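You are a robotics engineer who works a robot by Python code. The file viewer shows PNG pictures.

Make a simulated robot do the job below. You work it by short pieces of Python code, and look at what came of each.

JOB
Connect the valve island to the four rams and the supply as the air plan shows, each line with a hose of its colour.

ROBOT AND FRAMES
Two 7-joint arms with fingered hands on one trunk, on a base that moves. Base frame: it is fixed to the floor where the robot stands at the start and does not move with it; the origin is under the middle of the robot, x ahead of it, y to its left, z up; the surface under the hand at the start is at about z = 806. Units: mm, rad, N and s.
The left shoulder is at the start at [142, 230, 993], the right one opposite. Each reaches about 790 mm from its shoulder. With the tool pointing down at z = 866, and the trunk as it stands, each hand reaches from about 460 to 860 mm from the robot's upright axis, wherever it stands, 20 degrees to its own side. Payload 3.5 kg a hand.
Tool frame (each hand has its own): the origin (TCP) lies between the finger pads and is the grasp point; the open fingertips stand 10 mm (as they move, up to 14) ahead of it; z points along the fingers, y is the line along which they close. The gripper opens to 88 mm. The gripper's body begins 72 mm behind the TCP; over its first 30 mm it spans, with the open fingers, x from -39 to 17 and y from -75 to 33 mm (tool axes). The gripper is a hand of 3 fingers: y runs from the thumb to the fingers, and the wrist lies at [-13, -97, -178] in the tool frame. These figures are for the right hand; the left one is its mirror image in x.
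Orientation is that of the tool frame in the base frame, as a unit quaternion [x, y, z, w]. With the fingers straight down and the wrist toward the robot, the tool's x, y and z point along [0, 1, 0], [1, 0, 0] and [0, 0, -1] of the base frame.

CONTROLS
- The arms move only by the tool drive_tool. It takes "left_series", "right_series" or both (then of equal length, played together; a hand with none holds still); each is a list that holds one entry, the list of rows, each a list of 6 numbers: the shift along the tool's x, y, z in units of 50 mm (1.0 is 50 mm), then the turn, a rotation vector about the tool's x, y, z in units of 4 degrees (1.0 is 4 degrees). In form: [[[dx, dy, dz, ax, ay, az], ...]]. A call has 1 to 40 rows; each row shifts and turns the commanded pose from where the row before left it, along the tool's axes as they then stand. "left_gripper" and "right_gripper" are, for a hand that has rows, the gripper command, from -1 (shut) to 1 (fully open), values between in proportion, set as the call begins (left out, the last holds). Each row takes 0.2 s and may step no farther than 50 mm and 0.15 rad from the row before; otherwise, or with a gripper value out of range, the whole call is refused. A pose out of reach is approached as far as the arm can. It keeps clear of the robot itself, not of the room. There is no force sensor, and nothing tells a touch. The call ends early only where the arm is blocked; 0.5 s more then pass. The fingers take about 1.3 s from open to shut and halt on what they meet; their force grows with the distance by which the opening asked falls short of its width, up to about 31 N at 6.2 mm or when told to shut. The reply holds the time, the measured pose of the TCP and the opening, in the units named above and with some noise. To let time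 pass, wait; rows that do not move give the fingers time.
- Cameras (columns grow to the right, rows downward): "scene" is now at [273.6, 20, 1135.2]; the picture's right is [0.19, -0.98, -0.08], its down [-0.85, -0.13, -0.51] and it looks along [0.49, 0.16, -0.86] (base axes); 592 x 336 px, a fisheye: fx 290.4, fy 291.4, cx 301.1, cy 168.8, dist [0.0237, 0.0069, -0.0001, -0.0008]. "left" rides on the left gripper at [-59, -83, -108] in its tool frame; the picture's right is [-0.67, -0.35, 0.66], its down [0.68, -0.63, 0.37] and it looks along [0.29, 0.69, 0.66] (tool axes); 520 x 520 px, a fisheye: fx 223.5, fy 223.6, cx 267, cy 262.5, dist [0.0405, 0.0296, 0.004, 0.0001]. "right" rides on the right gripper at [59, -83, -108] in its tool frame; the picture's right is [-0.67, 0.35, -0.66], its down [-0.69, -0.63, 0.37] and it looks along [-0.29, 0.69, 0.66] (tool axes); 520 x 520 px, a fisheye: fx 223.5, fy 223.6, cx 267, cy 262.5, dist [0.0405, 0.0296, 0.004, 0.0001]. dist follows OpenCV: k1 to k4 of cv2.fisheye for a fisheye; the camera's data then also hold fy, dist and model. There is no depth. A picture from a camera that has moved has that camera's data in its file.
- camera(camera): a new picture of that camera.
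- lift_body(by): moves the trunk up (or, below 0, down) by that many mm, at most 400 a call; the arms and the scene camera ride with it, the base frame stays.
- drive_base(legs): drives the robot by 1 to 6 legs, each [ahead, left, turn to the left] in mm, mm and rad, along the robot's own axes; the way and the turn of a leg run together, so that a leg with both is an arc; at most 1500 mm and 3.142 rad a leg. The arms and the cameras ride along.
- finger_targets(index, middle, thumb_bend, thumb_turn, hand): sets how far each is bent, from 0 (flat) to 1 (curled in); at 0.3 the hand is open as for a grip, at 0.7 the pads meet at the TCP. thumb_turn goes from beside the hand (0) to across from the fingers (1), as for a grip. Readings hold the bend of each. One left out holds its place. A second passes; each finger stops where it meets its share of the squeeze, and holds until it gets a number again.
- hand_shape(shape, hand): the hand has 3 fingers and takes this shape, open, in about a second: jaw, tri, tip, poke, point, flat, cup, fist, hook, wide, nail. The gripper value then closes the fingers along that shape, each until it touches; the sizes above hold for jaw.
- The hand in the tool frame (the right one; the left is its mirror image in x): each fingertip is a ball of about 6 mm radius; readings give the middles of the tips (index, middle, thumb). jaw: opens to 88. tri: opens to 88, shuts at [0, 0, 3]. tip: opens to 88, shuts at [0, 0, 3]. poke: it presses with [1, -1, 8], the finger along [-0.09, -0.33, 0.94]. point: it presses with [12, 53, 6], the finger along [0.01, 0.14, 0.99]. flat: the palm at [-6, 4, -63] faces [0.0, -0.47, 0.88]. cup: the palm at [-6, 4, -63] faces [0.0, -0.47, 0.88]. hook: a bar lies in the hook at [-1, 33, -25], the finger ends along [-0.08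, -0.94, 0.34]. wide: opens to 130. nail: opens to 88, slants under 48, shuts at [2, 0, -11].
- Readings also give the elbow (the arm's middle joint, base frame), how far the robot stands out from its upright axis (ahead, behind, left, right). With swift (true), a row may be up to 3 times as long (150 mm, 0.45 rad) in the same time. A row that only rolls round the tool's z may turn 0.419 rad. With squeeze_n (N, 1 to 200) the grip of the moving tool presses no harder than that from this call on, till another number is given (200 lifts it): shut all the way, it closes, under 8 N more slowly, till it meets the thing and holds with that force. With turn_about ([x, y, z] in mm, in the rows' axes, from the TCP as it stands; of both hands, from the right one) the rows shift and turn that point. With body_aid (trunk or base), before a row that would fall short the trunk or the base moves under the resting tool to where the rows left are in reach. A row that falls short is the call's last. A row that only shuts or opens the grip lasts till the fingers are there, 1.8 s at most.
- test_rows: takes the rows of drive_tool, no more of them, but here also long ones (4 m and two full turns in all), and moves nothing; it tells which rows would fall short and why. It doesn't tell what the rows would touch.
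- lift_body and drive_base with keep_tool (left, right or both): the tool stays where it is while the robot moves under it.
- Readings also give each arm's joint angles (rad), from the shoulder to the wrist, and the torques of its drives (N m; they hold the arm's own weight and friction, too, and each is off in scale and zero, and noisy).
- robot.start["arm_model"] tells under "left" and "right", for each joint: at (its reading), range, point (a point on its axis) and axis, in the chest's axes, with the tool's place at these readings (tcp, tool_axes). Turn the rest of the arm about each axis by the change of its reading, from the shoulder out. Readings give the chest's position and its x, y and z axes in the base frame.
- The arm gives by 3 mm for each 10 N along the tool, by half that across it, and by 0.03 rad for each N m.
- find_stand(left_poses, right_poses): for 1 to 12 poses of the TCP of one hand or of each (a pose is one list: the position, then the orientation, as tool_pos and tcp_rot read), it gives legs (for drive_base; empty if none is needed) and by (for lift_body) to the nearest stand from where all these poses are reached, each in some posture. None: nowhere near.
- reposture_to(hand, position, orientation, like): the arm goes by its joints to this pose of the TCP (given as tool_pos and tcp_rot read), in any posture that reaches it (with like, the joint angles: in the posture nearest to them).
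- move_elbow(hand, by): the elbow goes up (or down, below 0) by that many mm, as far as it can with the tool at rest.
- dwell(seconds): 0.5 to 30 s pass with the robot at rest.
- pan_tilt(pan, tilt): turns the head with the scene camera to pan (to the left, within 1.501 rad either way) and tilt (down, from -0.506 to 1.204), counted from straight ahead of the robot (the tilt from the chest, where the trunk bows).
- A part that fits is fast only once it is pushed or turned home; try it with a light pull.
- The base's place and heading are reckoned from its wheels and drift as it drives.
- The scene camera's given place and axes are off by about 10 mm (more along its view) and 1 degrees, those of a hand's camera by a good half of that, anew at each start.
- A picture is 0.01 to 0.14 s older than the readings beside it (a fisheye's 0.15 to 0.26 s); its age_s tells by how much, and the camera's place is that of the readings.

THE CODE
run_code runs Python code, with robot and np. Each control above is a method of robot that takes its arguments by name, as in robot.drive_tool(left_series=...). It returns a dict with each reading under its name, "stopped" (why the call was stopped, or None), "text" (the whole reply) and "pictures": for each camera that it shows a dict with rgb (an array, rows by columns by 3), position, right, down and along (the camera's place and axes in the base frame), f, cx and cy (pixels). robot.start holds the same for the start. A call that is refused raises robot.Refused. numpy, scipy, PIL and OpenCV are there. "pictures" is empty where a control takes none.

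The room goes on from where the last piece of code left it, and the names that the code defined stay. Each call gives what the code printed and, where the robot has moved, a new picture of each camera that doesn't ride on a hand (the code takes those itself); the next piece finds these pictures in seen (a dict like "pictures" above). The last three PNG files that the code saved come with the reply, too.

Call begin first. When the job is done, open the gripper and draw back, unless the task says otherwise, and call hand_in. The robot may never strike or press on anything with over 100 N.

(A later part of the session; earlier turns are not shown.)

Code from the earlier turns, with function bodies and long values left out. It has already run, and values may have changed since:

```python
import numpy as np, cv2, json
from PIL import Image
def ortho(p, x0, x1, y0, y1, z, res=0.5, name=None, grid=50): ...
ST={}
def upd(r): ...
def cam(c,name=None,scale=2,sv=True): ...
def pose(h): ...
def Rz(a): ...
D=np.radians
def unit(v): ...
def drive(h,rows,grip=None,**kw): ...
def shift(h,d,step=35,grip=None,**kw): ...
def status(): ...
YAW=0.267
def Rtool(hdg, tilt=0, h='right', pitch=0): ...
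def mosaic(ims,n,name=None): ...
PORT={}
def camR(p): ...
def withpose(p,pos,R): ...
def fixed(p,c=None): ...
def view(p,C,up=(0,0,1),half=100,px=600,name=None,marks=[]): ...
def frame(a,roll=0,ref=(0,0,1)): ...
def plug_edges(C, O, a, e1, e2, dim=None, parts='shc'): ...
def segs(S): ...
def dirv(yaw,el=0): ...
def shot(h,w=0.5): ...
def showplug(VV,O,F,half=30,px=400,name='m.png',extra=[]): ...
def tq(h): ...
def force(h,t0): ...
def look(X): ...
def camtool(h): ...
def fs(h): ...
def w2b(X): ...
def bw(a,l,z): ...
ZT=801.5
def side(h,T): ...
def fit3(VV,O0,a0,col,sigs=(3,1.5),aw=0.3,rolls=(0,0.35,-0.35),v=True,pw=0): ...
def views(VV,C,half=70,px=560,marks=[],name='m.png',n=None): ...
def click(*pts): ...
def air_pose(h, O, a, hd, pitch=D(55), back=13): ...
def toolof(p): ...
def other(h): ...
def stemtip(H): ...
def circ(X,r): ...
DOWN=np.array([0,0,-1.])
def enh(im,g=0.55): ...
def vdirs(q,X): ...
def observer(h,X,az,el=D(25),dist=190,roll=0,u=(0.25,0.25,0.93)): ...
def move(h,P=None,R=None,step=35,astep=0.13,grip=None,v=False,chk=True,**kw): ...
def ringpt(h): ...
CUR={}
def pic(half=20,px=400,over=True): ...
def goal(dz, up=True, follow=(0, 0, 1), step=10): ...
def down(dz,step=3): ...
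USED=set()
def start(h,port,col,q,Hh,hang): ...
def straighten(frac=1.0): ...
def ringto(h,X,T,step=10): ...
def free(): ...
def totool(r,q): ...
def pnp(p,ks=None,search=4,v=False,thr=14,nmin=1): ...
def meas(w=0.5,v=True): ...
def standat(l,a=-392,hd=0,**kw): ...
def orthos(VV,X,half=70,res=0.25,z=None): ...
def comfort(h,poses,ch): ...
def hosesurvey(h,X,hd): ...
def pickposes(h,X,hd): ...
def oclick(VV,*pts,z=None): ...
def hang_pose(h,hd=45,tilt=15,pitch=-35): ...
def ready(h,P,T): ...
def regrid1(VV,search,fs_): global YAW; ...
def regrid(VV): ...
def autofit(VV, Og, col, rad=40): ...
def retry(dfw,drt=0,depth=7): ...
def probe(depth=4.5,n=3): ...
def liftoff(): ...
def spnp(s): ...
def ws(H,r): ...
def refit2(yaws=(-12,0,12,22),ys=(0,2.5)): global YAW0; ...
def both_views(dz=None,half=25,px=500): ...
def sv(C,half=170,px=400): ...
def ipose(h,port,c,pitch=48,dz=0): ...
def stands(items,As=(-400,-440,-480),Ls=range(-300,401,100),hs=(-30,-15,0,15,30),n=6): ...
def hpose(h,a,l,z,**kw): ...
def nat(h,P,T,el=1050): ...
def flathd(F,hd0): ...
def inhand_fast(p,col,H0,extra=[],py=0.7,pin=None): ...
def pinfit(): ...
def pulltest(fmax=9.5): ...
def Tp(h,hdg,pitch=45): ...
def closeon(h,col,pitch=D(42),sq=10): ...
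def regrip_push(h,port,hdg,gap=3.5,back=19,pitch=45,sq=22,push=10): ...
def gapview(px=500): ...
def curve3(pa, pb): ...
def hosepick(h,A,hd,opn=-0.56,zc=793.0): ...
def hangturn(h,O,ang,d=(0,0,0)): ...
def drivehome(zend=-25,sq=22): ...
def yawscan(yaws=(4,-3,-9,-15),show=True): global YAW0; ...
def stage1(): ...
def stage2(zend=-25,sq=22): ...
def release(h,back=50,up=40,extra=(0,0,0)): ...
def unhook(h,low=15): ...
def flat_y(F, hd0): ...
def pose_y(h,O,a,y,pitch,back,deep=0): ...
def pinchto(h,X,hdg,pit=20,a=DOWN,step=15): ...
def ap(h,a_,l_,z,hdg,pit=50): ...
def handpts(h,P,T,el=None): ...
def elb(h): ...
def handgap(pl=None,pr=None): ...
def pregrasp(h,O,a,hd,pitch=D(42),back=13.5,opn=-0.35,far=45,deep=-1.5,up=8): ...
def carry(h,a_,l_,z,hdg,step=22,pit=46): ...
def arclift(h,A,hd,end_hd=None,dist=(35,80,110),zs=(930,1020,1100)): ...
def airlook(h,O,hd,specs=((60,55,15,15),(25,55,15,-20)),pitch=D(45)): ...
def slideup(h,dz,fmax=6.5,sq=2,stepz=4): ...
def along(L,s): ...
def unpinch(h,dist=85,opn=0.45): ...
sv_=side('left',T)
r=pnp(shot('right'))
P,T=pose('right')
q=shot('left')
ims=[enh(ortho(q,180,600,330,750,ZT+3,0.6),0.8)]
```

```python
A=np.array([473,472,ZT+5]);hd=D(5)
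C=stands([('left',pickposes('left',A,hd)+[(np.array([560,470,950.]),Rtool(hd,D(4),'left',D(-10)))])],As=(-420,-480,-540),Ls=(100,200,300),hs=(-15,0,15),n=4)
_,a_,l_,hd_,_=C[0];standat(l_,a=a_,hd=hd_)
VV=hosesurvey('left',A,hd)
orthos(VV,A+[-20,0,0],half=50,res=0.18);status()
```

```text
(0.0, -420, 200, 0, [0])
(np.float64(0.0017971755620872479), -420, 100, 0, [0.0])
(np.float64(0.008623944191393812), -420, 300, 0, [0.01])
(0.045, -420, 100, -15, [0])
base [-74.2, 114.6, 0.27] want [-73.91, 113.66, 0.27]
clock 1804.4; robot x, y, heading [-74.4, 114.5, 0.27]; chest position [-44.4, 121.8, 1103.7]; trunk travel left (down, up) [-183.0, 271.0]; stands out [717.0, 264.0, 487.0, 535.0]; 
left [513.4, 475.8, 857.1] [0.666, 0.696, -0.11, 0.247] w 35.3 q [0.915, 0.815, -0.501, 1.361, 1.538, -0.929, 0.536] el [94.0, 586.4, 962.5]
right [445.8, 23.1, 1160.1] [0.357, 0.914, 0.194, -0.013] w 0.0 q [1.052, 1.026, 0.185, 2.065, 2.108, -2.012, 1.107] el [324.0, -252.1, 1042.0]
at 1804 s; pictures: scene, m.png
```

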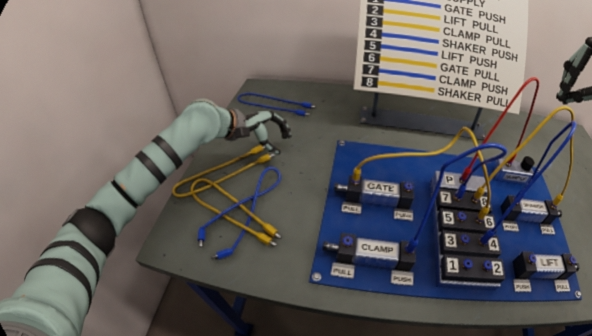

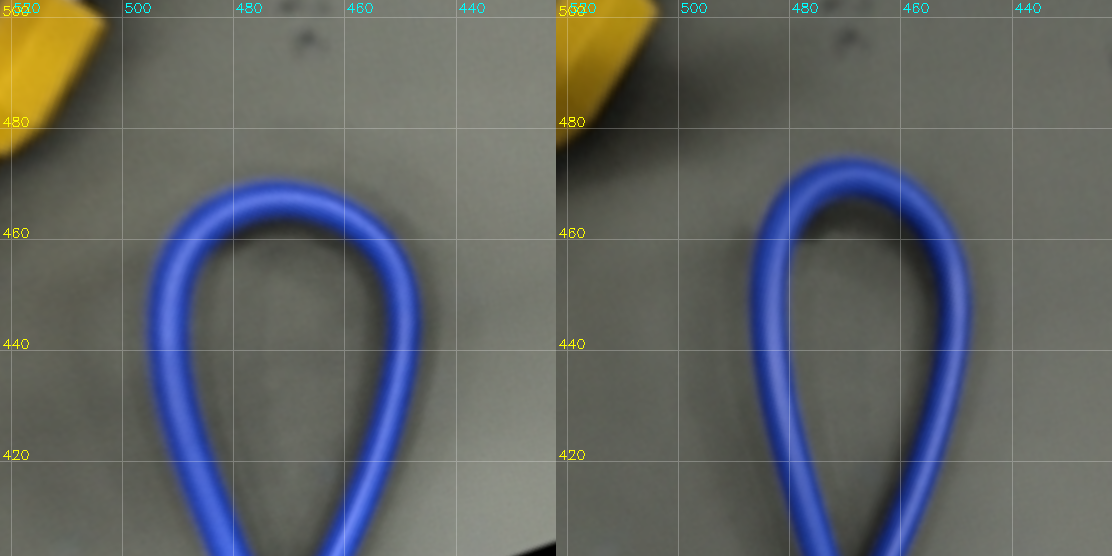

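```python
A=oclick(VV,(467.5,471.5),(471.5,469))
P,T=pose('left');move('left',P+[0,0,25],T)
ims=hosepick('left',A,D(3));mosaic([enh(i,0.7) for i in ims],3,'m.png');status()
```

```text
oclick [466.3 468.1 814. ] [1.6 1.6]
down [ -0.7  -0.9 793.6] F [-1.7 -0.9 -1.8]
left w 0.0 [0.76, 0.93, 0.56, 1.0] [[-3.8, 2.0, -9.2], [7.2, -3.0, -39.9], [-2.6, -5.1, -10.9]]
left w 0.0 [0.76, 1.0, 0.57, 1.0] [[-3.8, 2.0, -9.2], [6.3, -1.6, -47.9], [-1.1, -3.7, -11.2]]
clock 1816.1; robot x, y, heading [-74.4, 114.5, 0.27]; chest position [-44.7, 120.4, 1103.4]; trunk travel left (down, up) [-183.0, 271.0]; stands out [657.0, 264.0, 491.0, 535.0]; 
left [465.0, 470.6, 825.0] [0.686, 0.727, -0.002, 0.0] w 0.0 q [1.012, 0.876, -0.752, 1.616, 1.182, -1.344, 1.009] el [102.3, 594.5, 987.8]
right [445.1, 22.9, 1160.7] [0.357, 0.914, 0.193, -0.014] w 0.0 q [1.052, 1.026, 0.183, 2.065, 2.108, -2.012, 1.107] el [321.3, -251.7, 1043.5]
at 1816 s; pictures: scene, m.png
```

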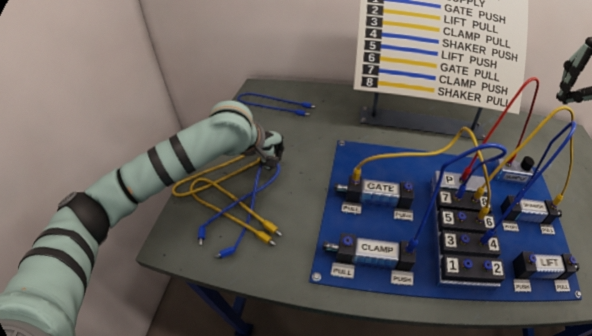

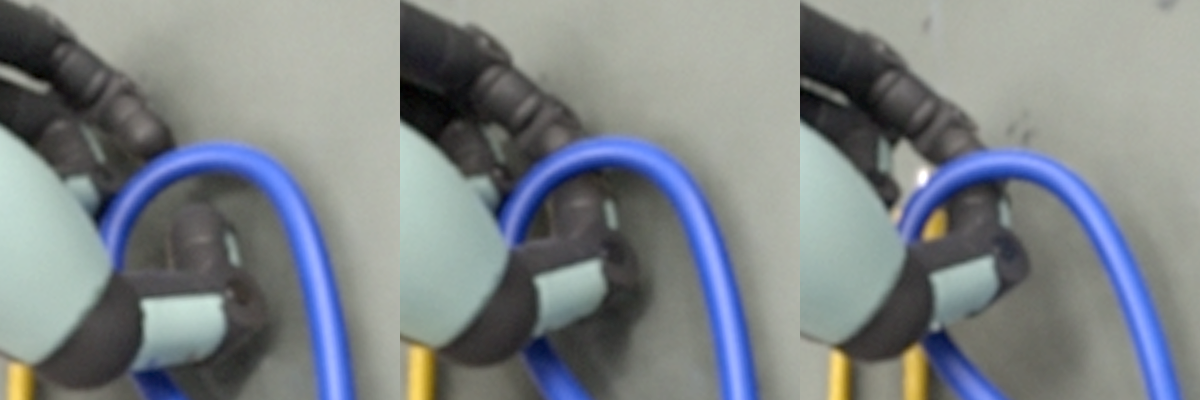

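```python
ims=[]
for X,f in(([530,468,880],0.2),([575,462,950],0.5),([570,455,1030],0.8),([540,450,1100],1)):
    ringto('left',X,Rtool(D(3-15*f),D(12*f),'left',D(-28*f)),step=9);ims.append(sv([420,480,880],200))
mosaic(ims,4,'m.png');fs('left')
```

```text
left w 0.0 [0.76, 1.0, 0.57, 1.0] [[-3.8, 2.0, -9.2], [6.8, -2.1, -48.9], [-1.1, -3.7, -11.2]]
at 1829 s; pictures: scene, m.png
```

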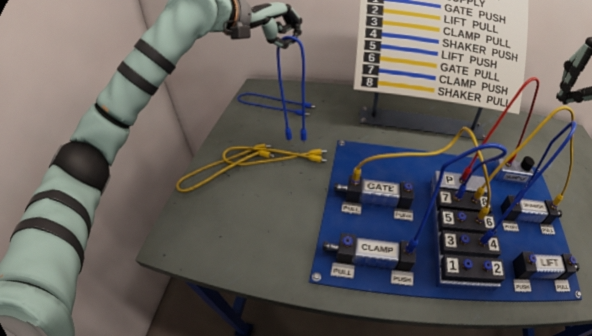

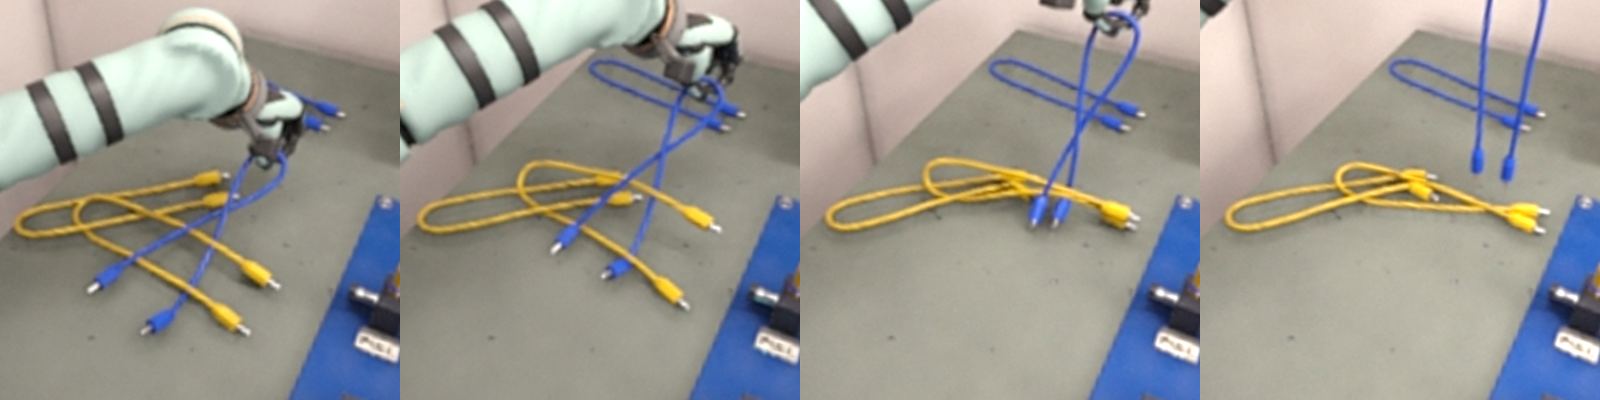

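```python
ringto('left',bw(60,380,1195),hang_pose('left',20),step=14)
for az in(-35,-50):
    Po,To=observer('left',PORT['5']+[0,0,8],YAW+D(az),D(28),270);print(az,w2b(Po),Po[2],w2b(Po+To@camtool('left')[0]))
Po,To=observer('left',PORT['5']+[0,0,8],YAW+D(-42),D(28),280)
C=stands([('right',[ap('right',20,-146,945,62),ap('right',20,-146,860,62),ap('right',-42,-203,850,62)]),('left',[hpose('left',15,-168,1190,hd=20),hpose('left',-35,-180,1105,hd=20)])],As=(-520,-580,-640),Ls=(-300,-200,-100),hs=(-15,0,15),n=3)
C=stands([('right',[ap('right',-42,-203,850,62),ap('right',100,0,860,50)]),('left',[hpose('left',-35,-180,1105,hd=20)]),('left',[(Po,To)])],As=(-520,-580,-640),Ls=(-200,-100,0,100),hs=(-15,0,15),n=4)
```

```text
-35 [ 56.  137.2   0. ] 1006.4402487425413 [-95.3 136.5   0. ]
-50 [ 93.1 143.9   0. ] 1006.4402487425413 [-53.3 182.4   0. ]
(np.float64(0.00608427630937727), -640, -100, 0, [0.01, 0.0])
(np.float64(0.010565680350702367), -640, -200, 0, [0.01, 0.0])
(np.float64(0.08605333523696124), -640, -300, 15, [0.0, 0.04])
(np.float64(0.38676088513794904), -580, 0, 0, [0.34, 0.01, 0.04])
(np.float64(0.5018163189765605), -580, 100, -15, [0.24, 0.0, 0.22])
(np.float64(0.6594463062966487), -580, 100, 0, [0.21, 0.45, 0.0])
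(np.float64(1.0289159151081442), -640, 0, 0, [0.86, 0.02, 0.15])
at 1835 s; pictures: scene
```

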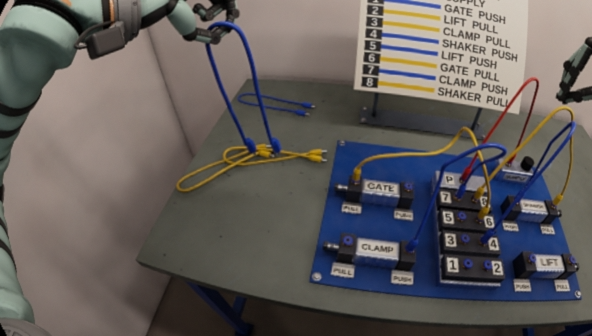

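```python
standat(200,a=-610,hd=0);standat(-60,a=-610,hd=0)
look(bw(20,-100,930))
print(w2b(ringpt('left')),w2b(pose('right')[0]))
upd(robot.hand_shape(shape='tri',hand='right'))
move('right',bw(-110,-330,1010),Tp('right',55,50),grip=-0.35)
ringto('left',bw(-60,-40,1195),hang_pose('left',20),step=18)
ringto('left',bw(5,-168,1190),hang_pose('left',20),step=14)
Og=bw(10,-146,944);hd=YAW+D(62)
upd(robot.dwell(seconds=4))
P,T=air_pose('right',Og,DOWN,hd,D(45));move('right',P+120*side('right',T)+[0,0,20]-30*unit(T[:,1]*[1,1,0]),T)
VV=airlook('right',Og,hd,specs=((70,35,15,-15),(60,45,15,15)))
regrid(VV);VV=[pnp(k) for k in VV]
ims=views(VV,Og,half=70,px=600,name=None);mosaic([enh(i,0.7) for i in ims],2,'m.png');status()
```

```text
base [-258.3, 60.3, 0.278] want [-256.88, 62.46, 0.27]
base [-185.4, -191.1, 0.273] want [-186.81, -187.92, 0.27]
[-128.1  121.5    0. ] [-135.1 -285.7    0. ]
LOW ELBOW right [163.2, -517.8, 916.8]
LOW ELBOW right [163.3, -518.3, 920.4]
LOW ELBOW right [163.3, -518.3, 920.4]
LOW ELBOW right [188.9, -372.0, 908.6]
regrid [-0.1  1.2  1.5] 8 res 0.31
regrid [0.  0.2 0.4] 7 res 0.20
clock 1862.1; robot x, y, heading [-185.5, -190.9, 0.273]; chest position [-156.0, -177.3, 1103.6]; trunk travel left (down, up) [-183.0, 271.0]; stands out [650.0, 265.0, 313.0, 305.0]; 
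left [448.5, -127.5, 1176.7] [0.719, 0.615, 0.114, 0.303] w 0.0 q [1.731, 0.464, -0.787, 1.47, 0.998, -1.279, 1.365] el [125.4, 152.0, 1127.7]
right [398.6, -34.5, 974.0] [0.217, 0.897, -0.092, 0.373] w 28.4 q [1.194, 0.209, -0.593, 1.696, 0.735, -2.023, 0.482] el [207.5, -305.5, 953.9]
at 1862 s; pictures: scene, m.png
```

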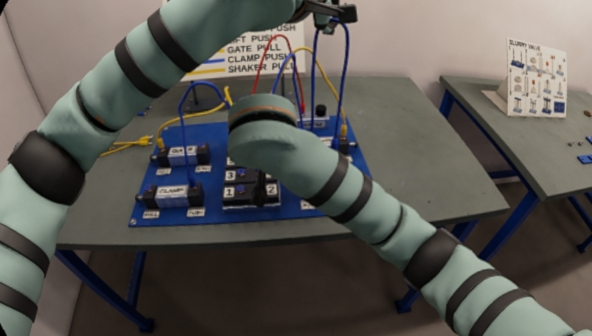

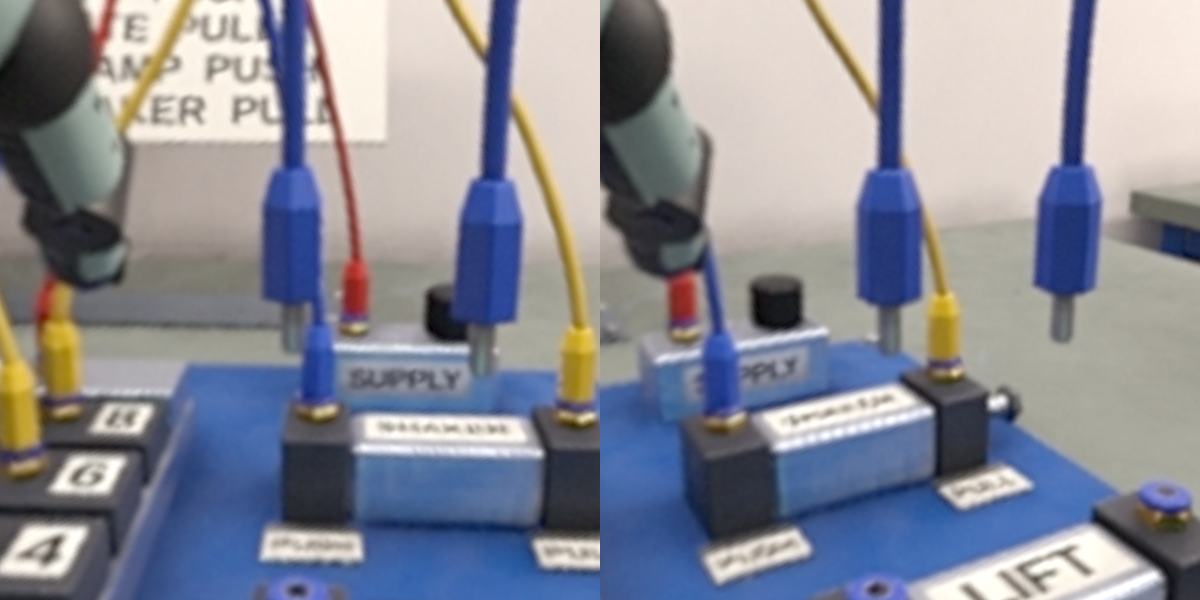

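```python
O=click((293,298),(889,299));O2=click((485,320),(1064,290));print(w2b(O),w2b(O2))
O,F=fit3(VV,O,DOWN,'bb',sigs=(1.5,),aw=1.0);print(w2b(O));hd=flathd(F,YAW+D(62))
ims=[enh(i,0.7) for i in showplug(VV,O,F,name=None,px=500,half=25)];mosaic(ims,2,'m.png')
P,T=air_pose('right',O,DOWN,YAW+D(60),D(42));move('right',P+75*side('right',T)+[0,0,15]+10*unit(T[:,1]*[1,1,0]),T)
upd(robot.move_elbow(hand='right',by=90));status()
```

```text
click [ 435.  -101.5  943.8] [0. 0.]
click [ 436.3 -146.2  942.6] [0. 0.]
[  11.4 -145.6    0. ] [   0.3 -189.     0. ]
fit3 [ 435.2 -101.5  944.6] a [0.02, -0.0, -1.0] score 39.0
[  11.5 -145.7    0. ]
flat heading 92
clock 1866.7; robot x, y, heading [-185.5, -190.9, 0.273]; chest position [-155.7, -177.6, 1103.0]; trunk travel left (down, up) [-183.0, 271.0]; stands out [650.0, 265.0, 312.0, 399.0]; 
left [448.6, -127.9, 1176.6] [0.719, 0.615, 0.114, 0.303] w 0.0 q [1.733, 0.464, -0.787, 1.47, 1.0, -1.281, 1.365] el [124.5, 152.2, 1127.1]
right [361.9, -74.3, 975.9] [0.113, 0.907, -0.051, 0.403] w 28.4 q [1.314, 0.66, -0.908, 2.039, 1.002, -1.801, 0.632] el [249.7, -411.6, 1022.1]
at 1867 s; pictures: scene, m.png
```

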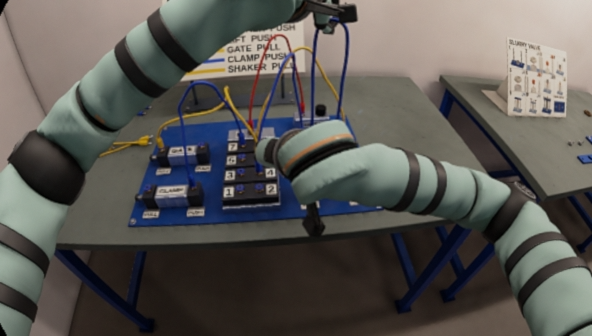

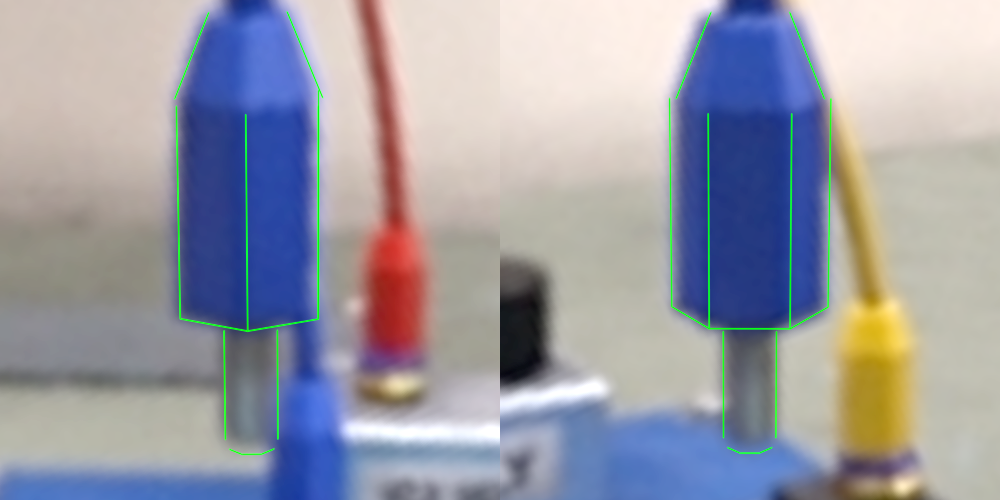

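```python
hangturn('left',O,D(24),(bw(20,-146,0)-O)*[1,1,0])
upd(robot.dwell(seconds=5));Og=bw(20,-146,944)
VV=airlook('right',Og,YAW+D(62),specs=((70,35,15,-15),(60,35,15,12)));VV=[pnp(k) for k in VV]
O,F=fit3(VV,Og,DOWN,'bb',sigs=(2.5,1.5),aw=1.0);print(w2b(O));hd=flathd(F,YAW+D(58))
ims=[enh(i,0.7) for i in showplug(VV,O,F,half=40,name=None)]
if abs(hd-YAW-D(58))<D(20):ims+=[pregrasp('right',O,F[0],hd,pitch=D(40),back=14.5)]
mosaic(ims,3,'m.png');status()
```

```text
fit3 [ 443.4 -101.1  945.2] a [0.02, 0.0, -1.0] score 38.6
[  19.6 -147.6    0. ]
flat heading 32
clock 1879.6; robot x, y, heading [-185.5, -190.9, 0.273]; chest position [-155.2, -177.6, 1102.5]; trunk travel left (down, up) [-183.0, 271.0]; stands out [667.0, 265.0, 302.0, 346.0]; 
left [466.5, -118.3, 1177.8] [0.574, 0.752, 0.175, 0.274] w 0.0 q [1.817, 0.298, -0.826, 1.328, 0.841, -1.707, 1.794] el [136.9, 98.2, 1141.2]
right [402.5, -41.3, 974.7] [0.192, 0.903, -0.078, 0.376] w 28.4 q [1.403, 0.511, -0.92, 1.749, 0.986, -1.834, 0.705] el [253.9, -355.7, 1033.1]
at 1880 s; pictures: scene, m.png
```

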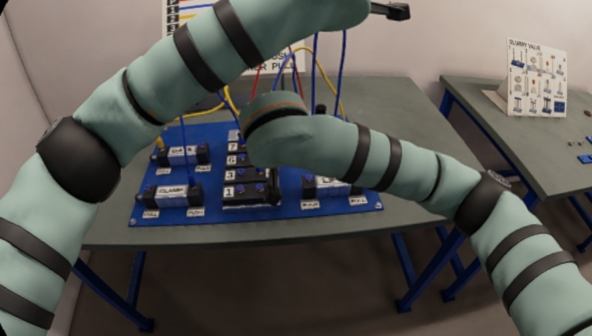

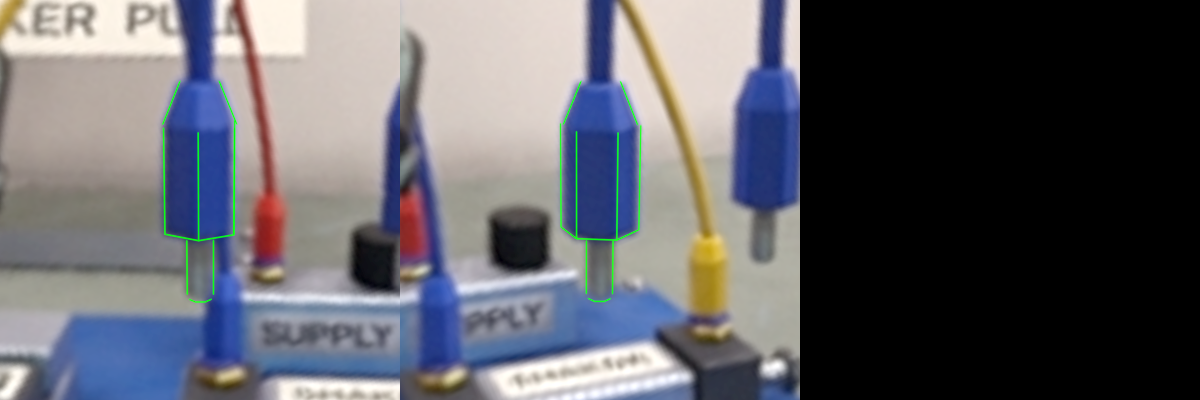

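```python
P,T=air_pose('right',O,DOWN,YAW+D(85),D(42));move('right',P+70*side('right',T)+[0,0,12]+10*unit(T[:,1]*[1,1,0]),T)
ims=[pregrasp('right',O,F[0],YAW+D(90),pitch=D(40),back=14.5)]
mosaic(ims,1,'m.png');status()
```

```text
hand gap [87, 83]
grasp err [-0.3  0.6 -0.4] n 3
clock 1886.9; robot x, y, heading [-185.5, -190.9, 0.273]; chest position [-155.7, -179.0, 1102.8]; trunk travel left (down, up) [-183.0, 271.0]; stands out [667.0, 265.0, 302.0, 484.0]; 
left [466.8, -119.6, 1176.6] [0.573, 0.752, 0.175, 0.274] w 0.0 q [1.817, 0.298, -0.827, 1.328, 0.841, -1.707, 1.794] el [135.7, 96.2, 1139.9]
right [437.8, -100.9, 961.6] [-0.125, 0.893, 0.058, 0.428] w 28.4 q [1.21, 0.93, -0.834, 1.813, 1.26, -0.895, -0.504] el [234.9, -496.9, 1034.7]
at 1887 s; pictures: scene, m.png
```

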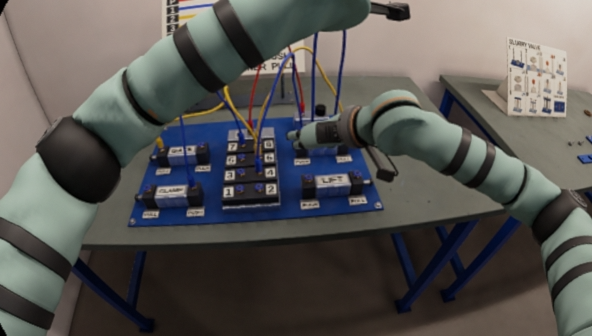

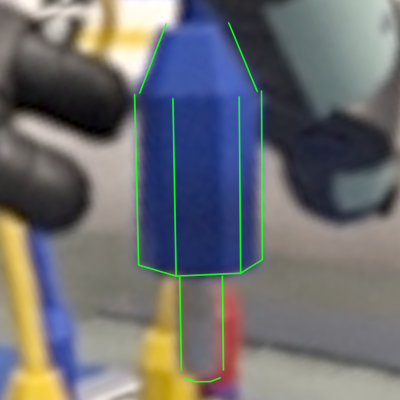

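```python
q,Hh=closeon('right','bb',pitch=D(40));YAW0=Hh['x'][4]/15*0.5+D(-2);Image.fromarray(enh(Hh['im'],0.7)).save('h.png')
start('right','LS','bb',q,Hh,'left')
shift('left',[0,0,-3])
meas(0.0)
goal(18,follow=(0.3,0.3,1),step=15);meas()
R_=yawscan((6,0,-6,-12))
```

```text
right w 8.7 [0.67, 0.66, 0.64, 1.0] [[7.9, 7.3, 3.3], [-7.3, 10.0, 2.6], [0.7, -13.0, 3.2]]
inhand along 11.1 up -2.1 y -0.2 pitch 47.3 yaw 1.4 roll -9 score 25.0 tip [18.3 -1.8 22.8] w 8.6
t1894 n3 along 11.3 up -2.7 pitch 44 yaw -1 sc 24 | lean fw 3 rt 4 | tip fw -1.2 rt 3.8 z 72.7
t1896 n2 along 11.3 up -2.4 pitch 49 yaw -2 sc 25 | lean fw 4 rt 4 | tip fw 1.4 rt 1.2 z 18.4
yaw 6 pitch 59 up -2.4 y -0.1 sc 23.5 | lean fw 16 rt 3 | tip fw 6.9 rt 1.2 z 19.4
yaw -1 pitch 50 up -2.4 y -0.0 sc 24.6 | lean fw 6 rt 3 | tip fw 2.1 rt 1.1 z 18.4
yaw -6 pitch 44 up -2.4 y 0.0 sc 24.5 | lean fw -2 rt 4 | tip fw -1.4 rt 1.4 z 18.1
yaw -12 pitch 37 up -2.0 y -0.0 sc 24.3 | lean fw -11 rt 5 | tip fw -6.2 rt 1.7 z 17.9
at 1896 s; pictures: scene, h.png, m.png
```

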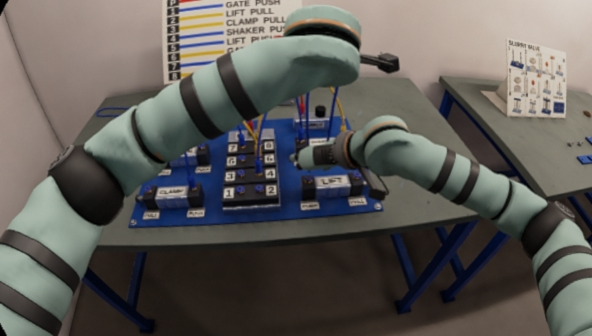

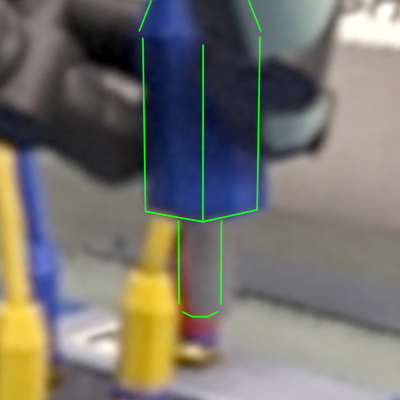

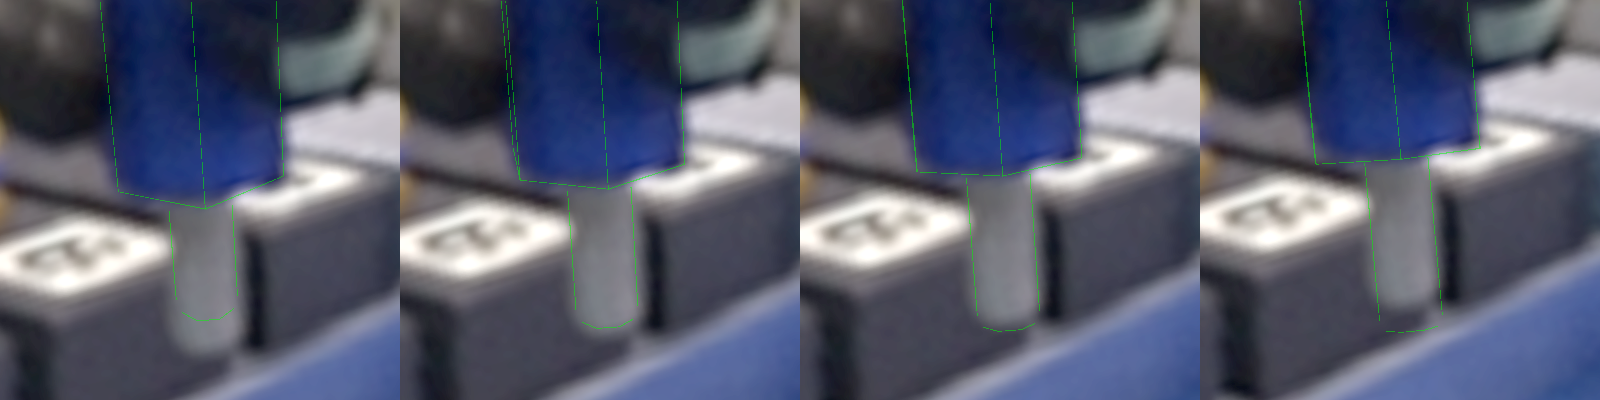

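```python
YAW0=D(-4.3);CUR['H']=R_[2];meas(0);CUR['far']=False
goal(4);meas();ims=probe(n=1)
pinfit();mosaic(ims,3,'m.png')
```

```text
t1896 n2 along 11.3 up -2.2 pitch 46 yaw -4 sc 25 | lean fw 0 rt 4 | tip fw -0.5 rt 1.4 z 18.2
t1900 n1 along 11.4 up -3.6 pitch 51 yaw -4 sc 22 | lean fw 4 rt 3 | tip fw 1.7 rt 1.4 z 4.6
t1902 n1 along 10.9 up -4.0 pitch 48 yaw -4 sc 21 | lean fw -2 rt -2 | tip fw -1.5 rt -1.7 z 3.8
t1904 n1 along 9.2 up -2.9 pitch 49 yaw -5 sc 19 | lean fw -2 rt -1 | tip fw 0.2 rt -0.2 z 1.1
probe: hand z -1.5 F [ 0.8  0.6 -6.7]
pin: along 9.2 up -2.9 y -0.1 pitch 48 yaw -6 sc 19 | lean fw -3 rt -1 | face z 16.1
at 1904 s; pictures: scene, m.png
```

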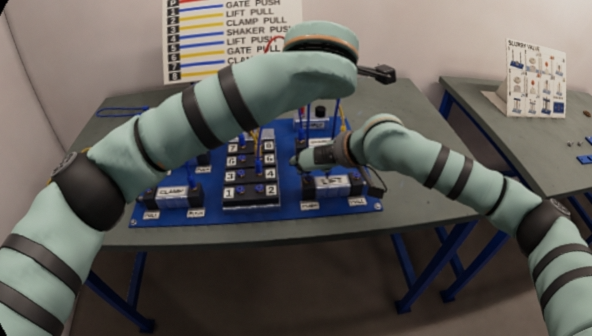

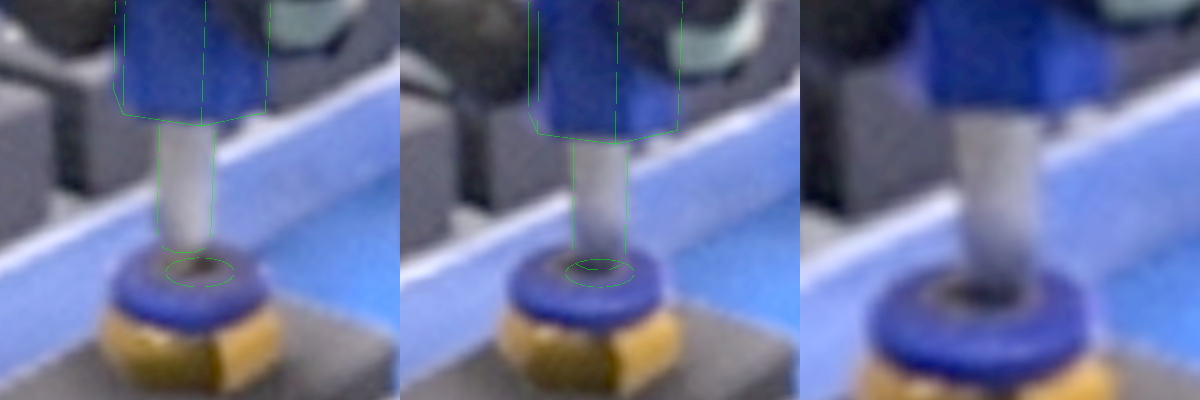

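```python
def meas(w=0.5,v=True):
    c=CUR;h=c['h'];ks=[k for k in free() if k!=c['port'] or c.get('far')];q0=shot(h,w);ex=[]
    r=fixed(cam(other(h))) if c.get('obs') else None
    q=pnp(q0,ks=ks)
    if c.get('far'):
        if q['npnp']:
            # where the port truly shows, seen from the raw pose
            X=PORT[c['port']];c['corr']=camR(q0)@(camR(q).T@(X-q['position']))+q0['position']-X
    elif q['npnp']<4 and 'corr' in c:
        n=q['npnp'];q=withpose(q0,q0['position']-c['corr'],camR(q0));q['npnp']=-n
    if r is not None:
        if c.get('far') or 'rpose' not in c:r=pnp(r,ks=ks);c['rpose']=(r['position'],camR(r))
        else:r=withpose(r,*c['rpose'])
        c['r']=r;ex=[totool(r,q)]
    Hh=inhand_fast(q,c['col'],c['H'],ex,2 if ex else 0.7);P,T=toolof(q);tw=P+T@stemtip(Hh);X=PORT[c['port']];fw,rt=vdirs(q,X);e=tw-X;x=Hh['x'];a=T@Hh['F'][0]
    c.update(q=q,H=Hh,e=e,fw=fw,rt=rt,el=np.arctan2(q['position'][2]-X[2],np.linalg.norm((q['position']-X)[:2])))
    if v:print('t%.0f n%d along %.1f up %.1f pitch %.0f yaw %.0f sc %.0f | lean fw %.0f rt %.0f | tip fw %.1f rt %.1f z %.1f'%(ST['clock'],q['npnp'],x[0],x[1],np.degrees(x[3]/15),np.degrees(x[4]/15),Hh['sc'],np.degrees(a@fw),np.degrees(a@rt),e@fw,e@rt,e[2]))
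    return e
CUR['corr']=np.zeros(3)
ims=retry(-2.5,-1.1,depth=5.5);pinfit();mosaic(ims,2,'m.png')
```

```text
t1909 n-1 along 8.8 up -4.1 pitch 51 yaw -4 sc 18 | lean fw -1 rt -1 | tip fw -0.4 rt -0.7 z 1.2
probe: hand z -2.1 F [-0.   0.1 -4.6]
pin: along 9.1 up -4.4 y 0.1 pitch 51 yaw -5 sc 17 | lean fw -1 rt 1 | face z 16.0
at 1909 s; pictures: scene, m.png
```

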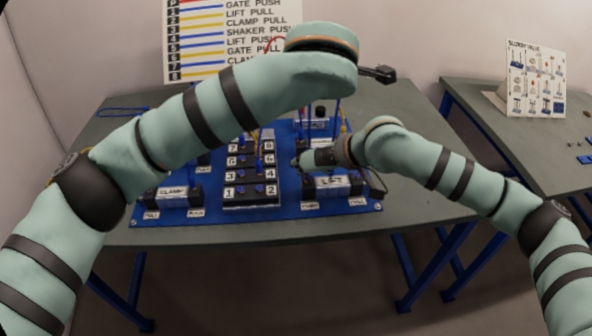

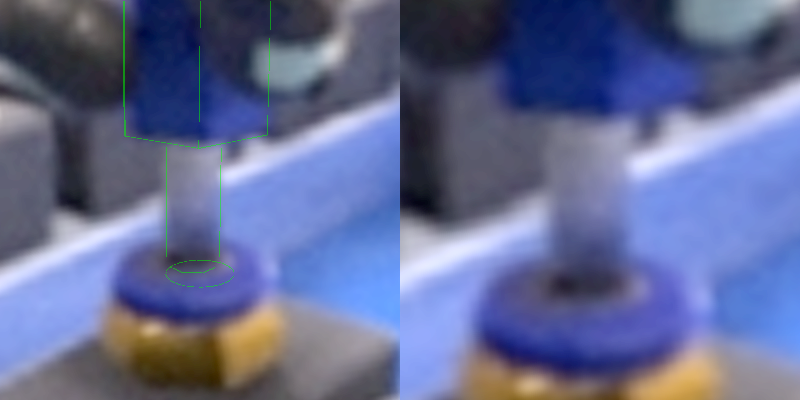

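```python
ims=retry(-3.3,0.0,depth=6.5);pinfit();mosaic(ims,2,'m.png')
```

```text
t1914 n-1 along 7.3 up -3.8 pitch 57 yaw -4 sc 17 | lean fw 5 rt 3 | tip fw -3.3 rt -0.3 z 1.0
probe: hand z -3.5 F [ 0.3  0.5 -5.4]
pin: along 7.6 up -4.2 y 0.3 pitch 63 yaw 0 sc 17 | lean fw 11 rt 3 | face z 16.1
at 1914 s; pictures: scene, m.png
```

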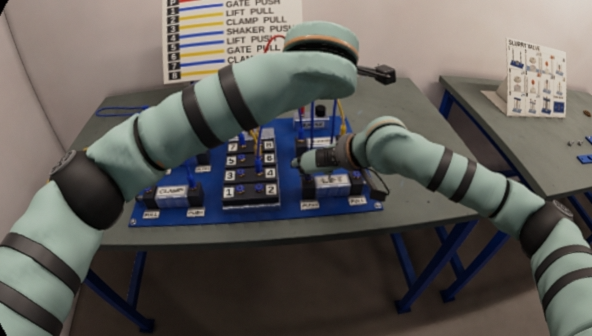

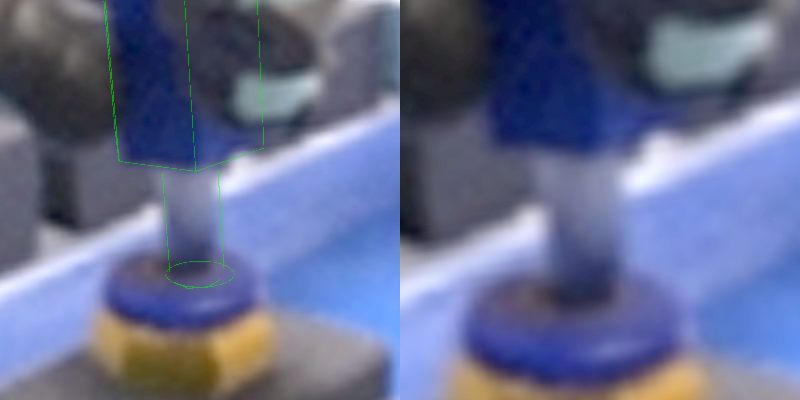

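```python
ims=retry(-1.2,-1.1,depth=8);pinfit();fs('right');mosaic(ims,2,'m.png')
```

```text
t1919 n-1 along 7.3 up -4.0 pitch 57 yaw -4 sc 16 | lean fw 4 rt 3 | tip fw -3.7 rt 0.0 z 0.4
probe: hand z -4.7 F [ 1.1  1.5 -7.6]
pin: along 7.7 up -4.8 y 0.6 pitch 62 yaw 0 sc 15 | lean fw 11 rt 3 | face z 15.6
right w 8.6 [0.7, 0.68, 0.65, 1.0] [[7.1, 5.7, 3.2], [-7.1, 9.6, 1.8], [-1.0, -11.6, 2.2]]
at 1919 s; pictures: scene, m.png
```

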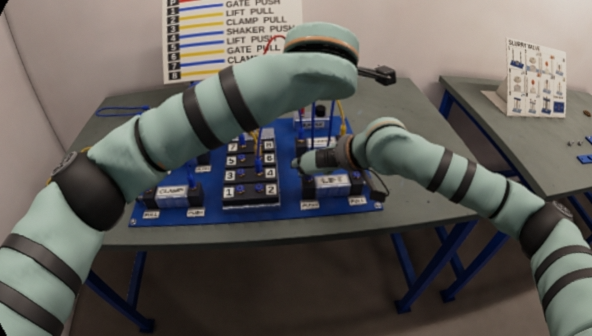

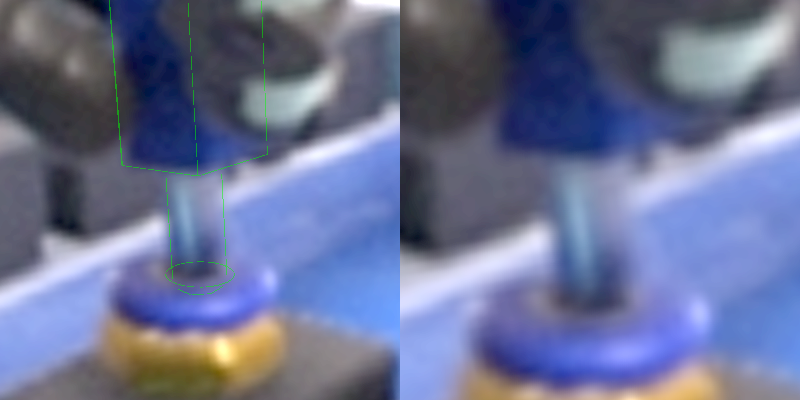

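```python
YAW0=D(0.5);shift('right',[0,0,2]);straighten(1.0);meas();pinfit();print(force('right',CUR['t0']),pose('right')[0][2]-CUR['z0'])
mosaic([pic(),pic(14,over=False)],2,'m.png')
```

```text
t1923 n-1 along 7.6 up -3.3 pitch 59 yaw -0 sc 14 | lean fw -2 rt -1 | tip fw -2.5 rt 0.7 z 1.0
pin: along 7.4 up -3.5 y 0.1 pitch 63 yaw 4 sc 14 | lean fw 3 rt -2 | face z 16.4
[ 2.2  2.3 -5. ] -4.67064949871974
at 1923 s; pictures: scene, m.png
```

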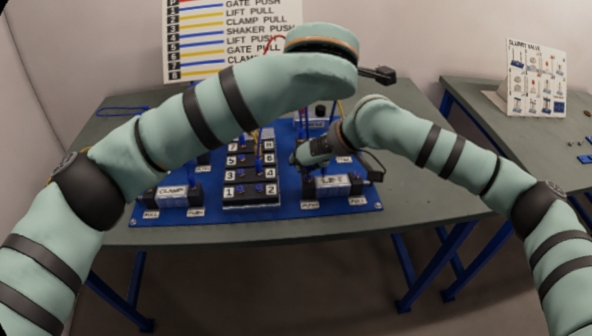

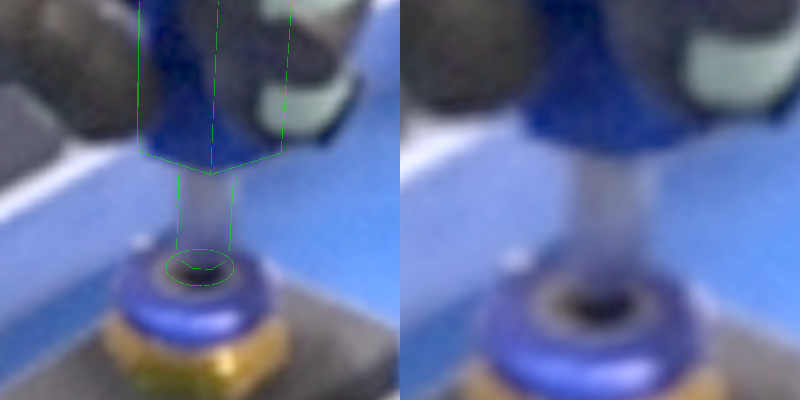

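```python
down(-8,step=8);shift('right',-4.7*CUR['fw']-1.2*CUR['rt']);meas()
ims=[pic(),pic(14,over=False)]
R_=yawscan((0,6,12,18));ims2=Image.open('m.png');ims2.save('h.png');mosaic(ims,2,'m.png')
```

```text
t1927 n-1 along 8.8 up -4.7 pitch 64 yaw 1 sc 18 | lean fw 2 rt 1 | tip fw -3.3 rt -1.2 z 6.3
yaw 0 pitch 63 up -4.6 y 0.0 sc 18.3 | lean fw 1 rt 1 | tip fw -3.7 rt -1.2 z 6.4
yaw 6 pitch 69 up -4.4 y -0.1 sc 17.9 | lean fw 9 rt 1 | tip fw -0.6 rt -1.4 z 6.8
yaw 11 pitch 76 up -4.5 y -0.1 sc 16.5 | lean fw 18 rt 0 | tip fw 3.3 rt -1.5 z 7.5
yaw 18 pitch 87 up -5.5 y 0.2 sc 13.6 | lean fw 29 rt 1 | tip fw 7.9 rt -1.1 z 12.2
at 1927 s; pictures: scene, h.png, m.png
```

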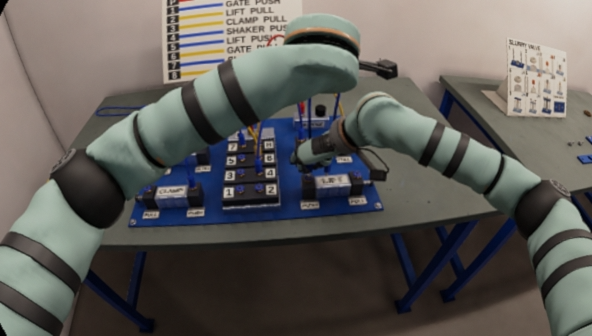

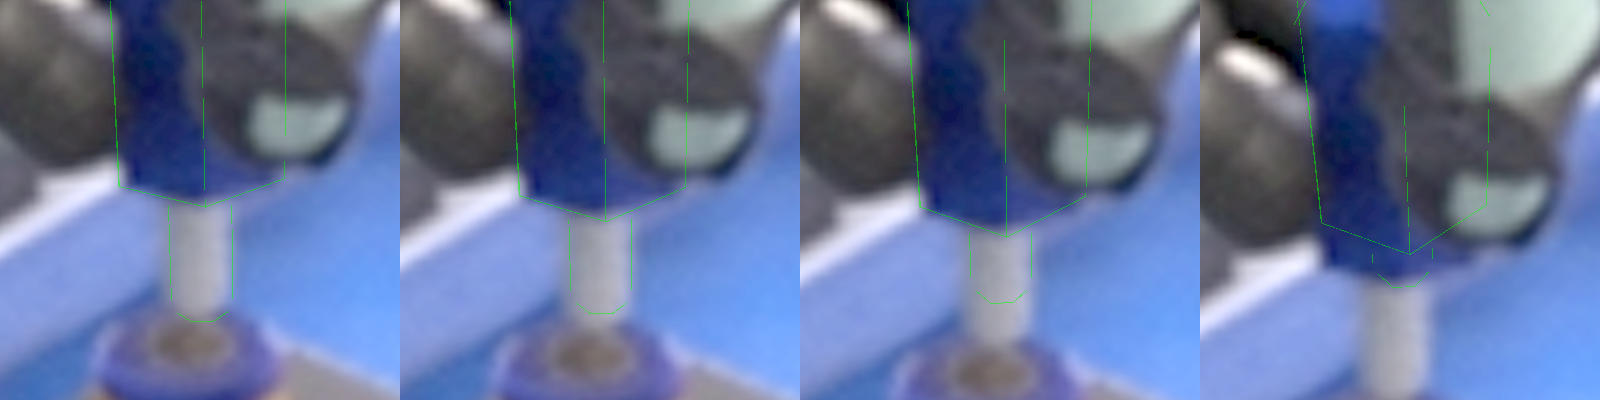

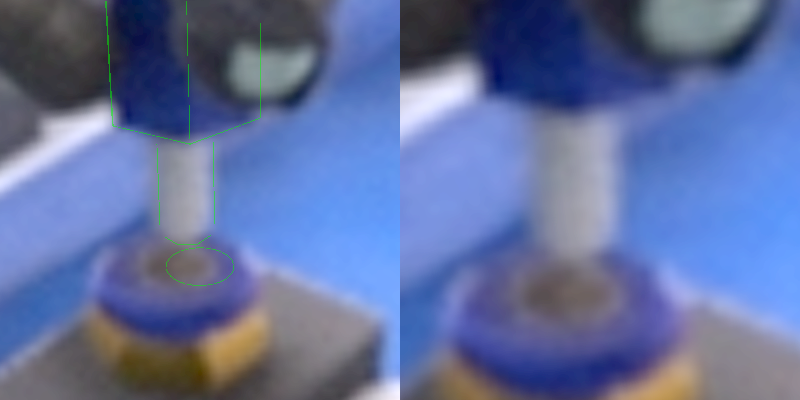

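```python
print(pose('right')[0][2]-CUR['z0']);shift('right',-0.8*CUR['rt']);CUR['t0']=tq('right');z1=pose('right')[0][2]
down(8,step=2.5);meas();print(pose('right')[0][2]-z1,force('right',CUR['t0']))
mosaic([pic(),pic(14,over=False)],2,'m.png')
```

```text
1.5293505012801916
t1931 n-1 along 8.2 up -5.1 pitch 64 yaw 1 sc 14 | lean fw 2 rt 1 | tip fw -3.8 rt -0.1 z -1.6
-9.400000000000091 [ 0.3  0.7 -1.3]
at 1931 s; pictures: scene, m.png
```

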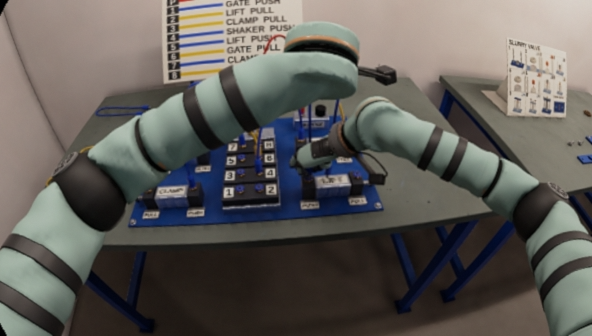

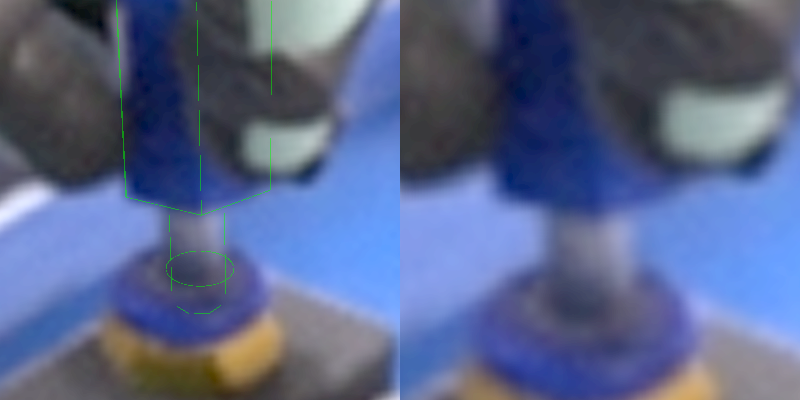

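```python
shift('right',-0.6*CUR['rt']);down(7,step=3);meas();print(pose('right')[0][2]-z1,force('right',CUR['t0']));fs('right')
mosaic([pic(),pic(14,over=False)],2,'m.png')
```

```text
t1935 n-1 along 8.2 up -4.4 pitch 69 yaw 1 sc 15 | lean fw 7 rt 4 | tip fw -3.1 rt -0.1 z -5.3
-14.100000000000023 [ 0.1  1.6 -4.3]
right w 8.4 [0.71, 0.67, 0.65, 1.0] [[7.9, 5.0, 2.6], [-8.4, 10.1, 2.8], [-0.8, -11.8, 1.5]]
at 1935 s; pictures: scene, m.png
```

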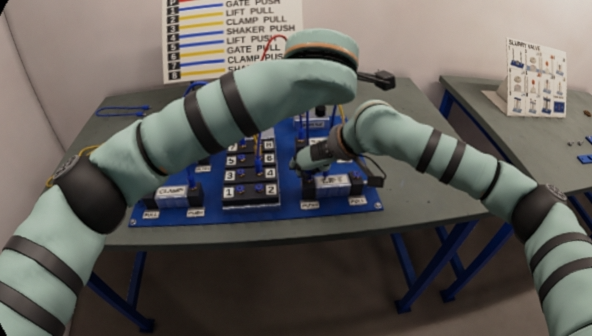

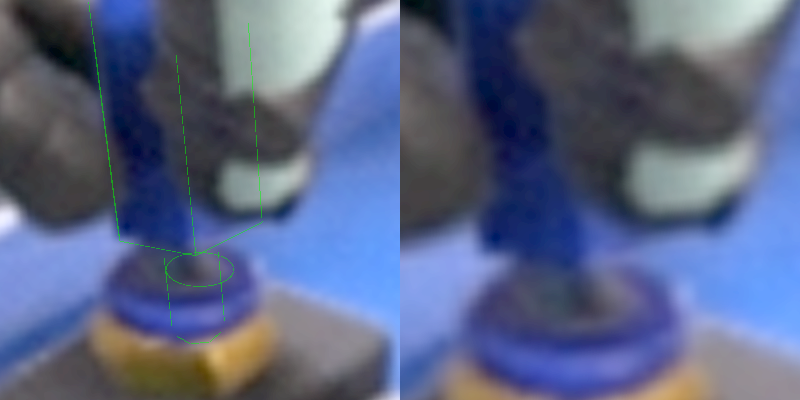

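```python
def regrip(h,port,hdg,gap,back=17,pitch=42,deep=-0.5):
    drive(h,[[0]*6],-0.35,squeeze_n=10)
    O=PORT[port]+[0,0,gap];Pg,Tg=pose_y(h,O,DOWN,dirv(YAW+D(hdg)),D(pitch),back,deep)
    move(h,Pg,Tg,step=6,astep=0.07);q=shot(h)
    return Pg,Tg,q,enh(view(q,O+[0,0,6],half=25,px=500,marks=[circ(PORT[port],3.5)]+segs(plug_edges(q['position'],O,*frame(DOWN,0,(1,0,0)),parts='hc'))),0.65)
Pg,Tg,q,im=regrip('right','LS',88,6.5);print(toolof(q)[0]-Pg);mosaic([im],1,'m.png')
```

```text
[-0.7 -0.6 -0.6]
at 1940 s; pictures: scene, m.png
```

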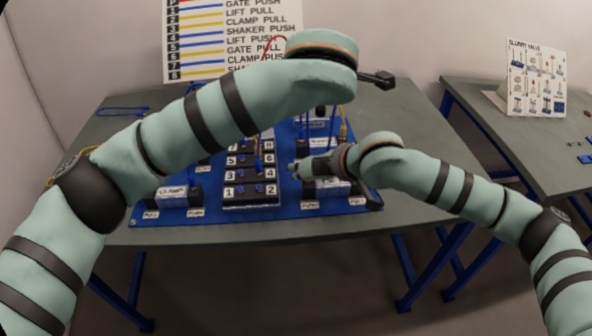

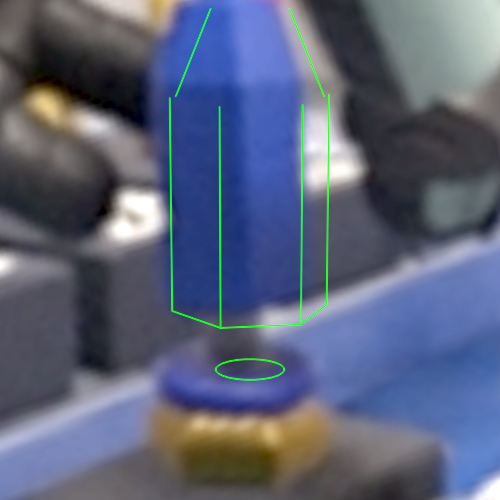

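```python
fw,rt=vdirs(q,PORT['LS']);shift('right',Pg-toolof(q)[0]-1.6*rt+[0,0,1.5])
def pushhome(h,gap,sq=22,extra=10):
    t0=tq(h);drive(h,[[0]*6],-1,squeeze_n=sq);fs(h);z0=pose(h)[0][2];print('F',force(h,t0))
    CUR['t0']=t0;CUR['z0']=z0+15-gap
    down(gap+extra,step=4);print('push z %.1f'%(pose(h)[0][2]-z0),force(h,t0));shift(h,[0,0,4]);fs(h)
pushhome('right',8,extra=10);ims=gapview(400);mosaic(ims,1,'m.png')
```

```text
right w 9.3 [0.67, 0.7, 0.65, 1.0] [[6.8, 8.8, 2.5], [-8.4, 5.0, 2.4], [0.2, -11.0, 1.1]]
F [0.7 0.3 1. ]
push z -7.0 [ -7.2  -6.2 -22. ]
right w 5.8 [0.69, 0.7, 0.65, 1.0] [[5.0, 7.8, 2.5], [-8.5, 6.0, 3.8], [-6.1, -9.9, 0.8]]
at 1948 s; pictures: scene, m.png
```

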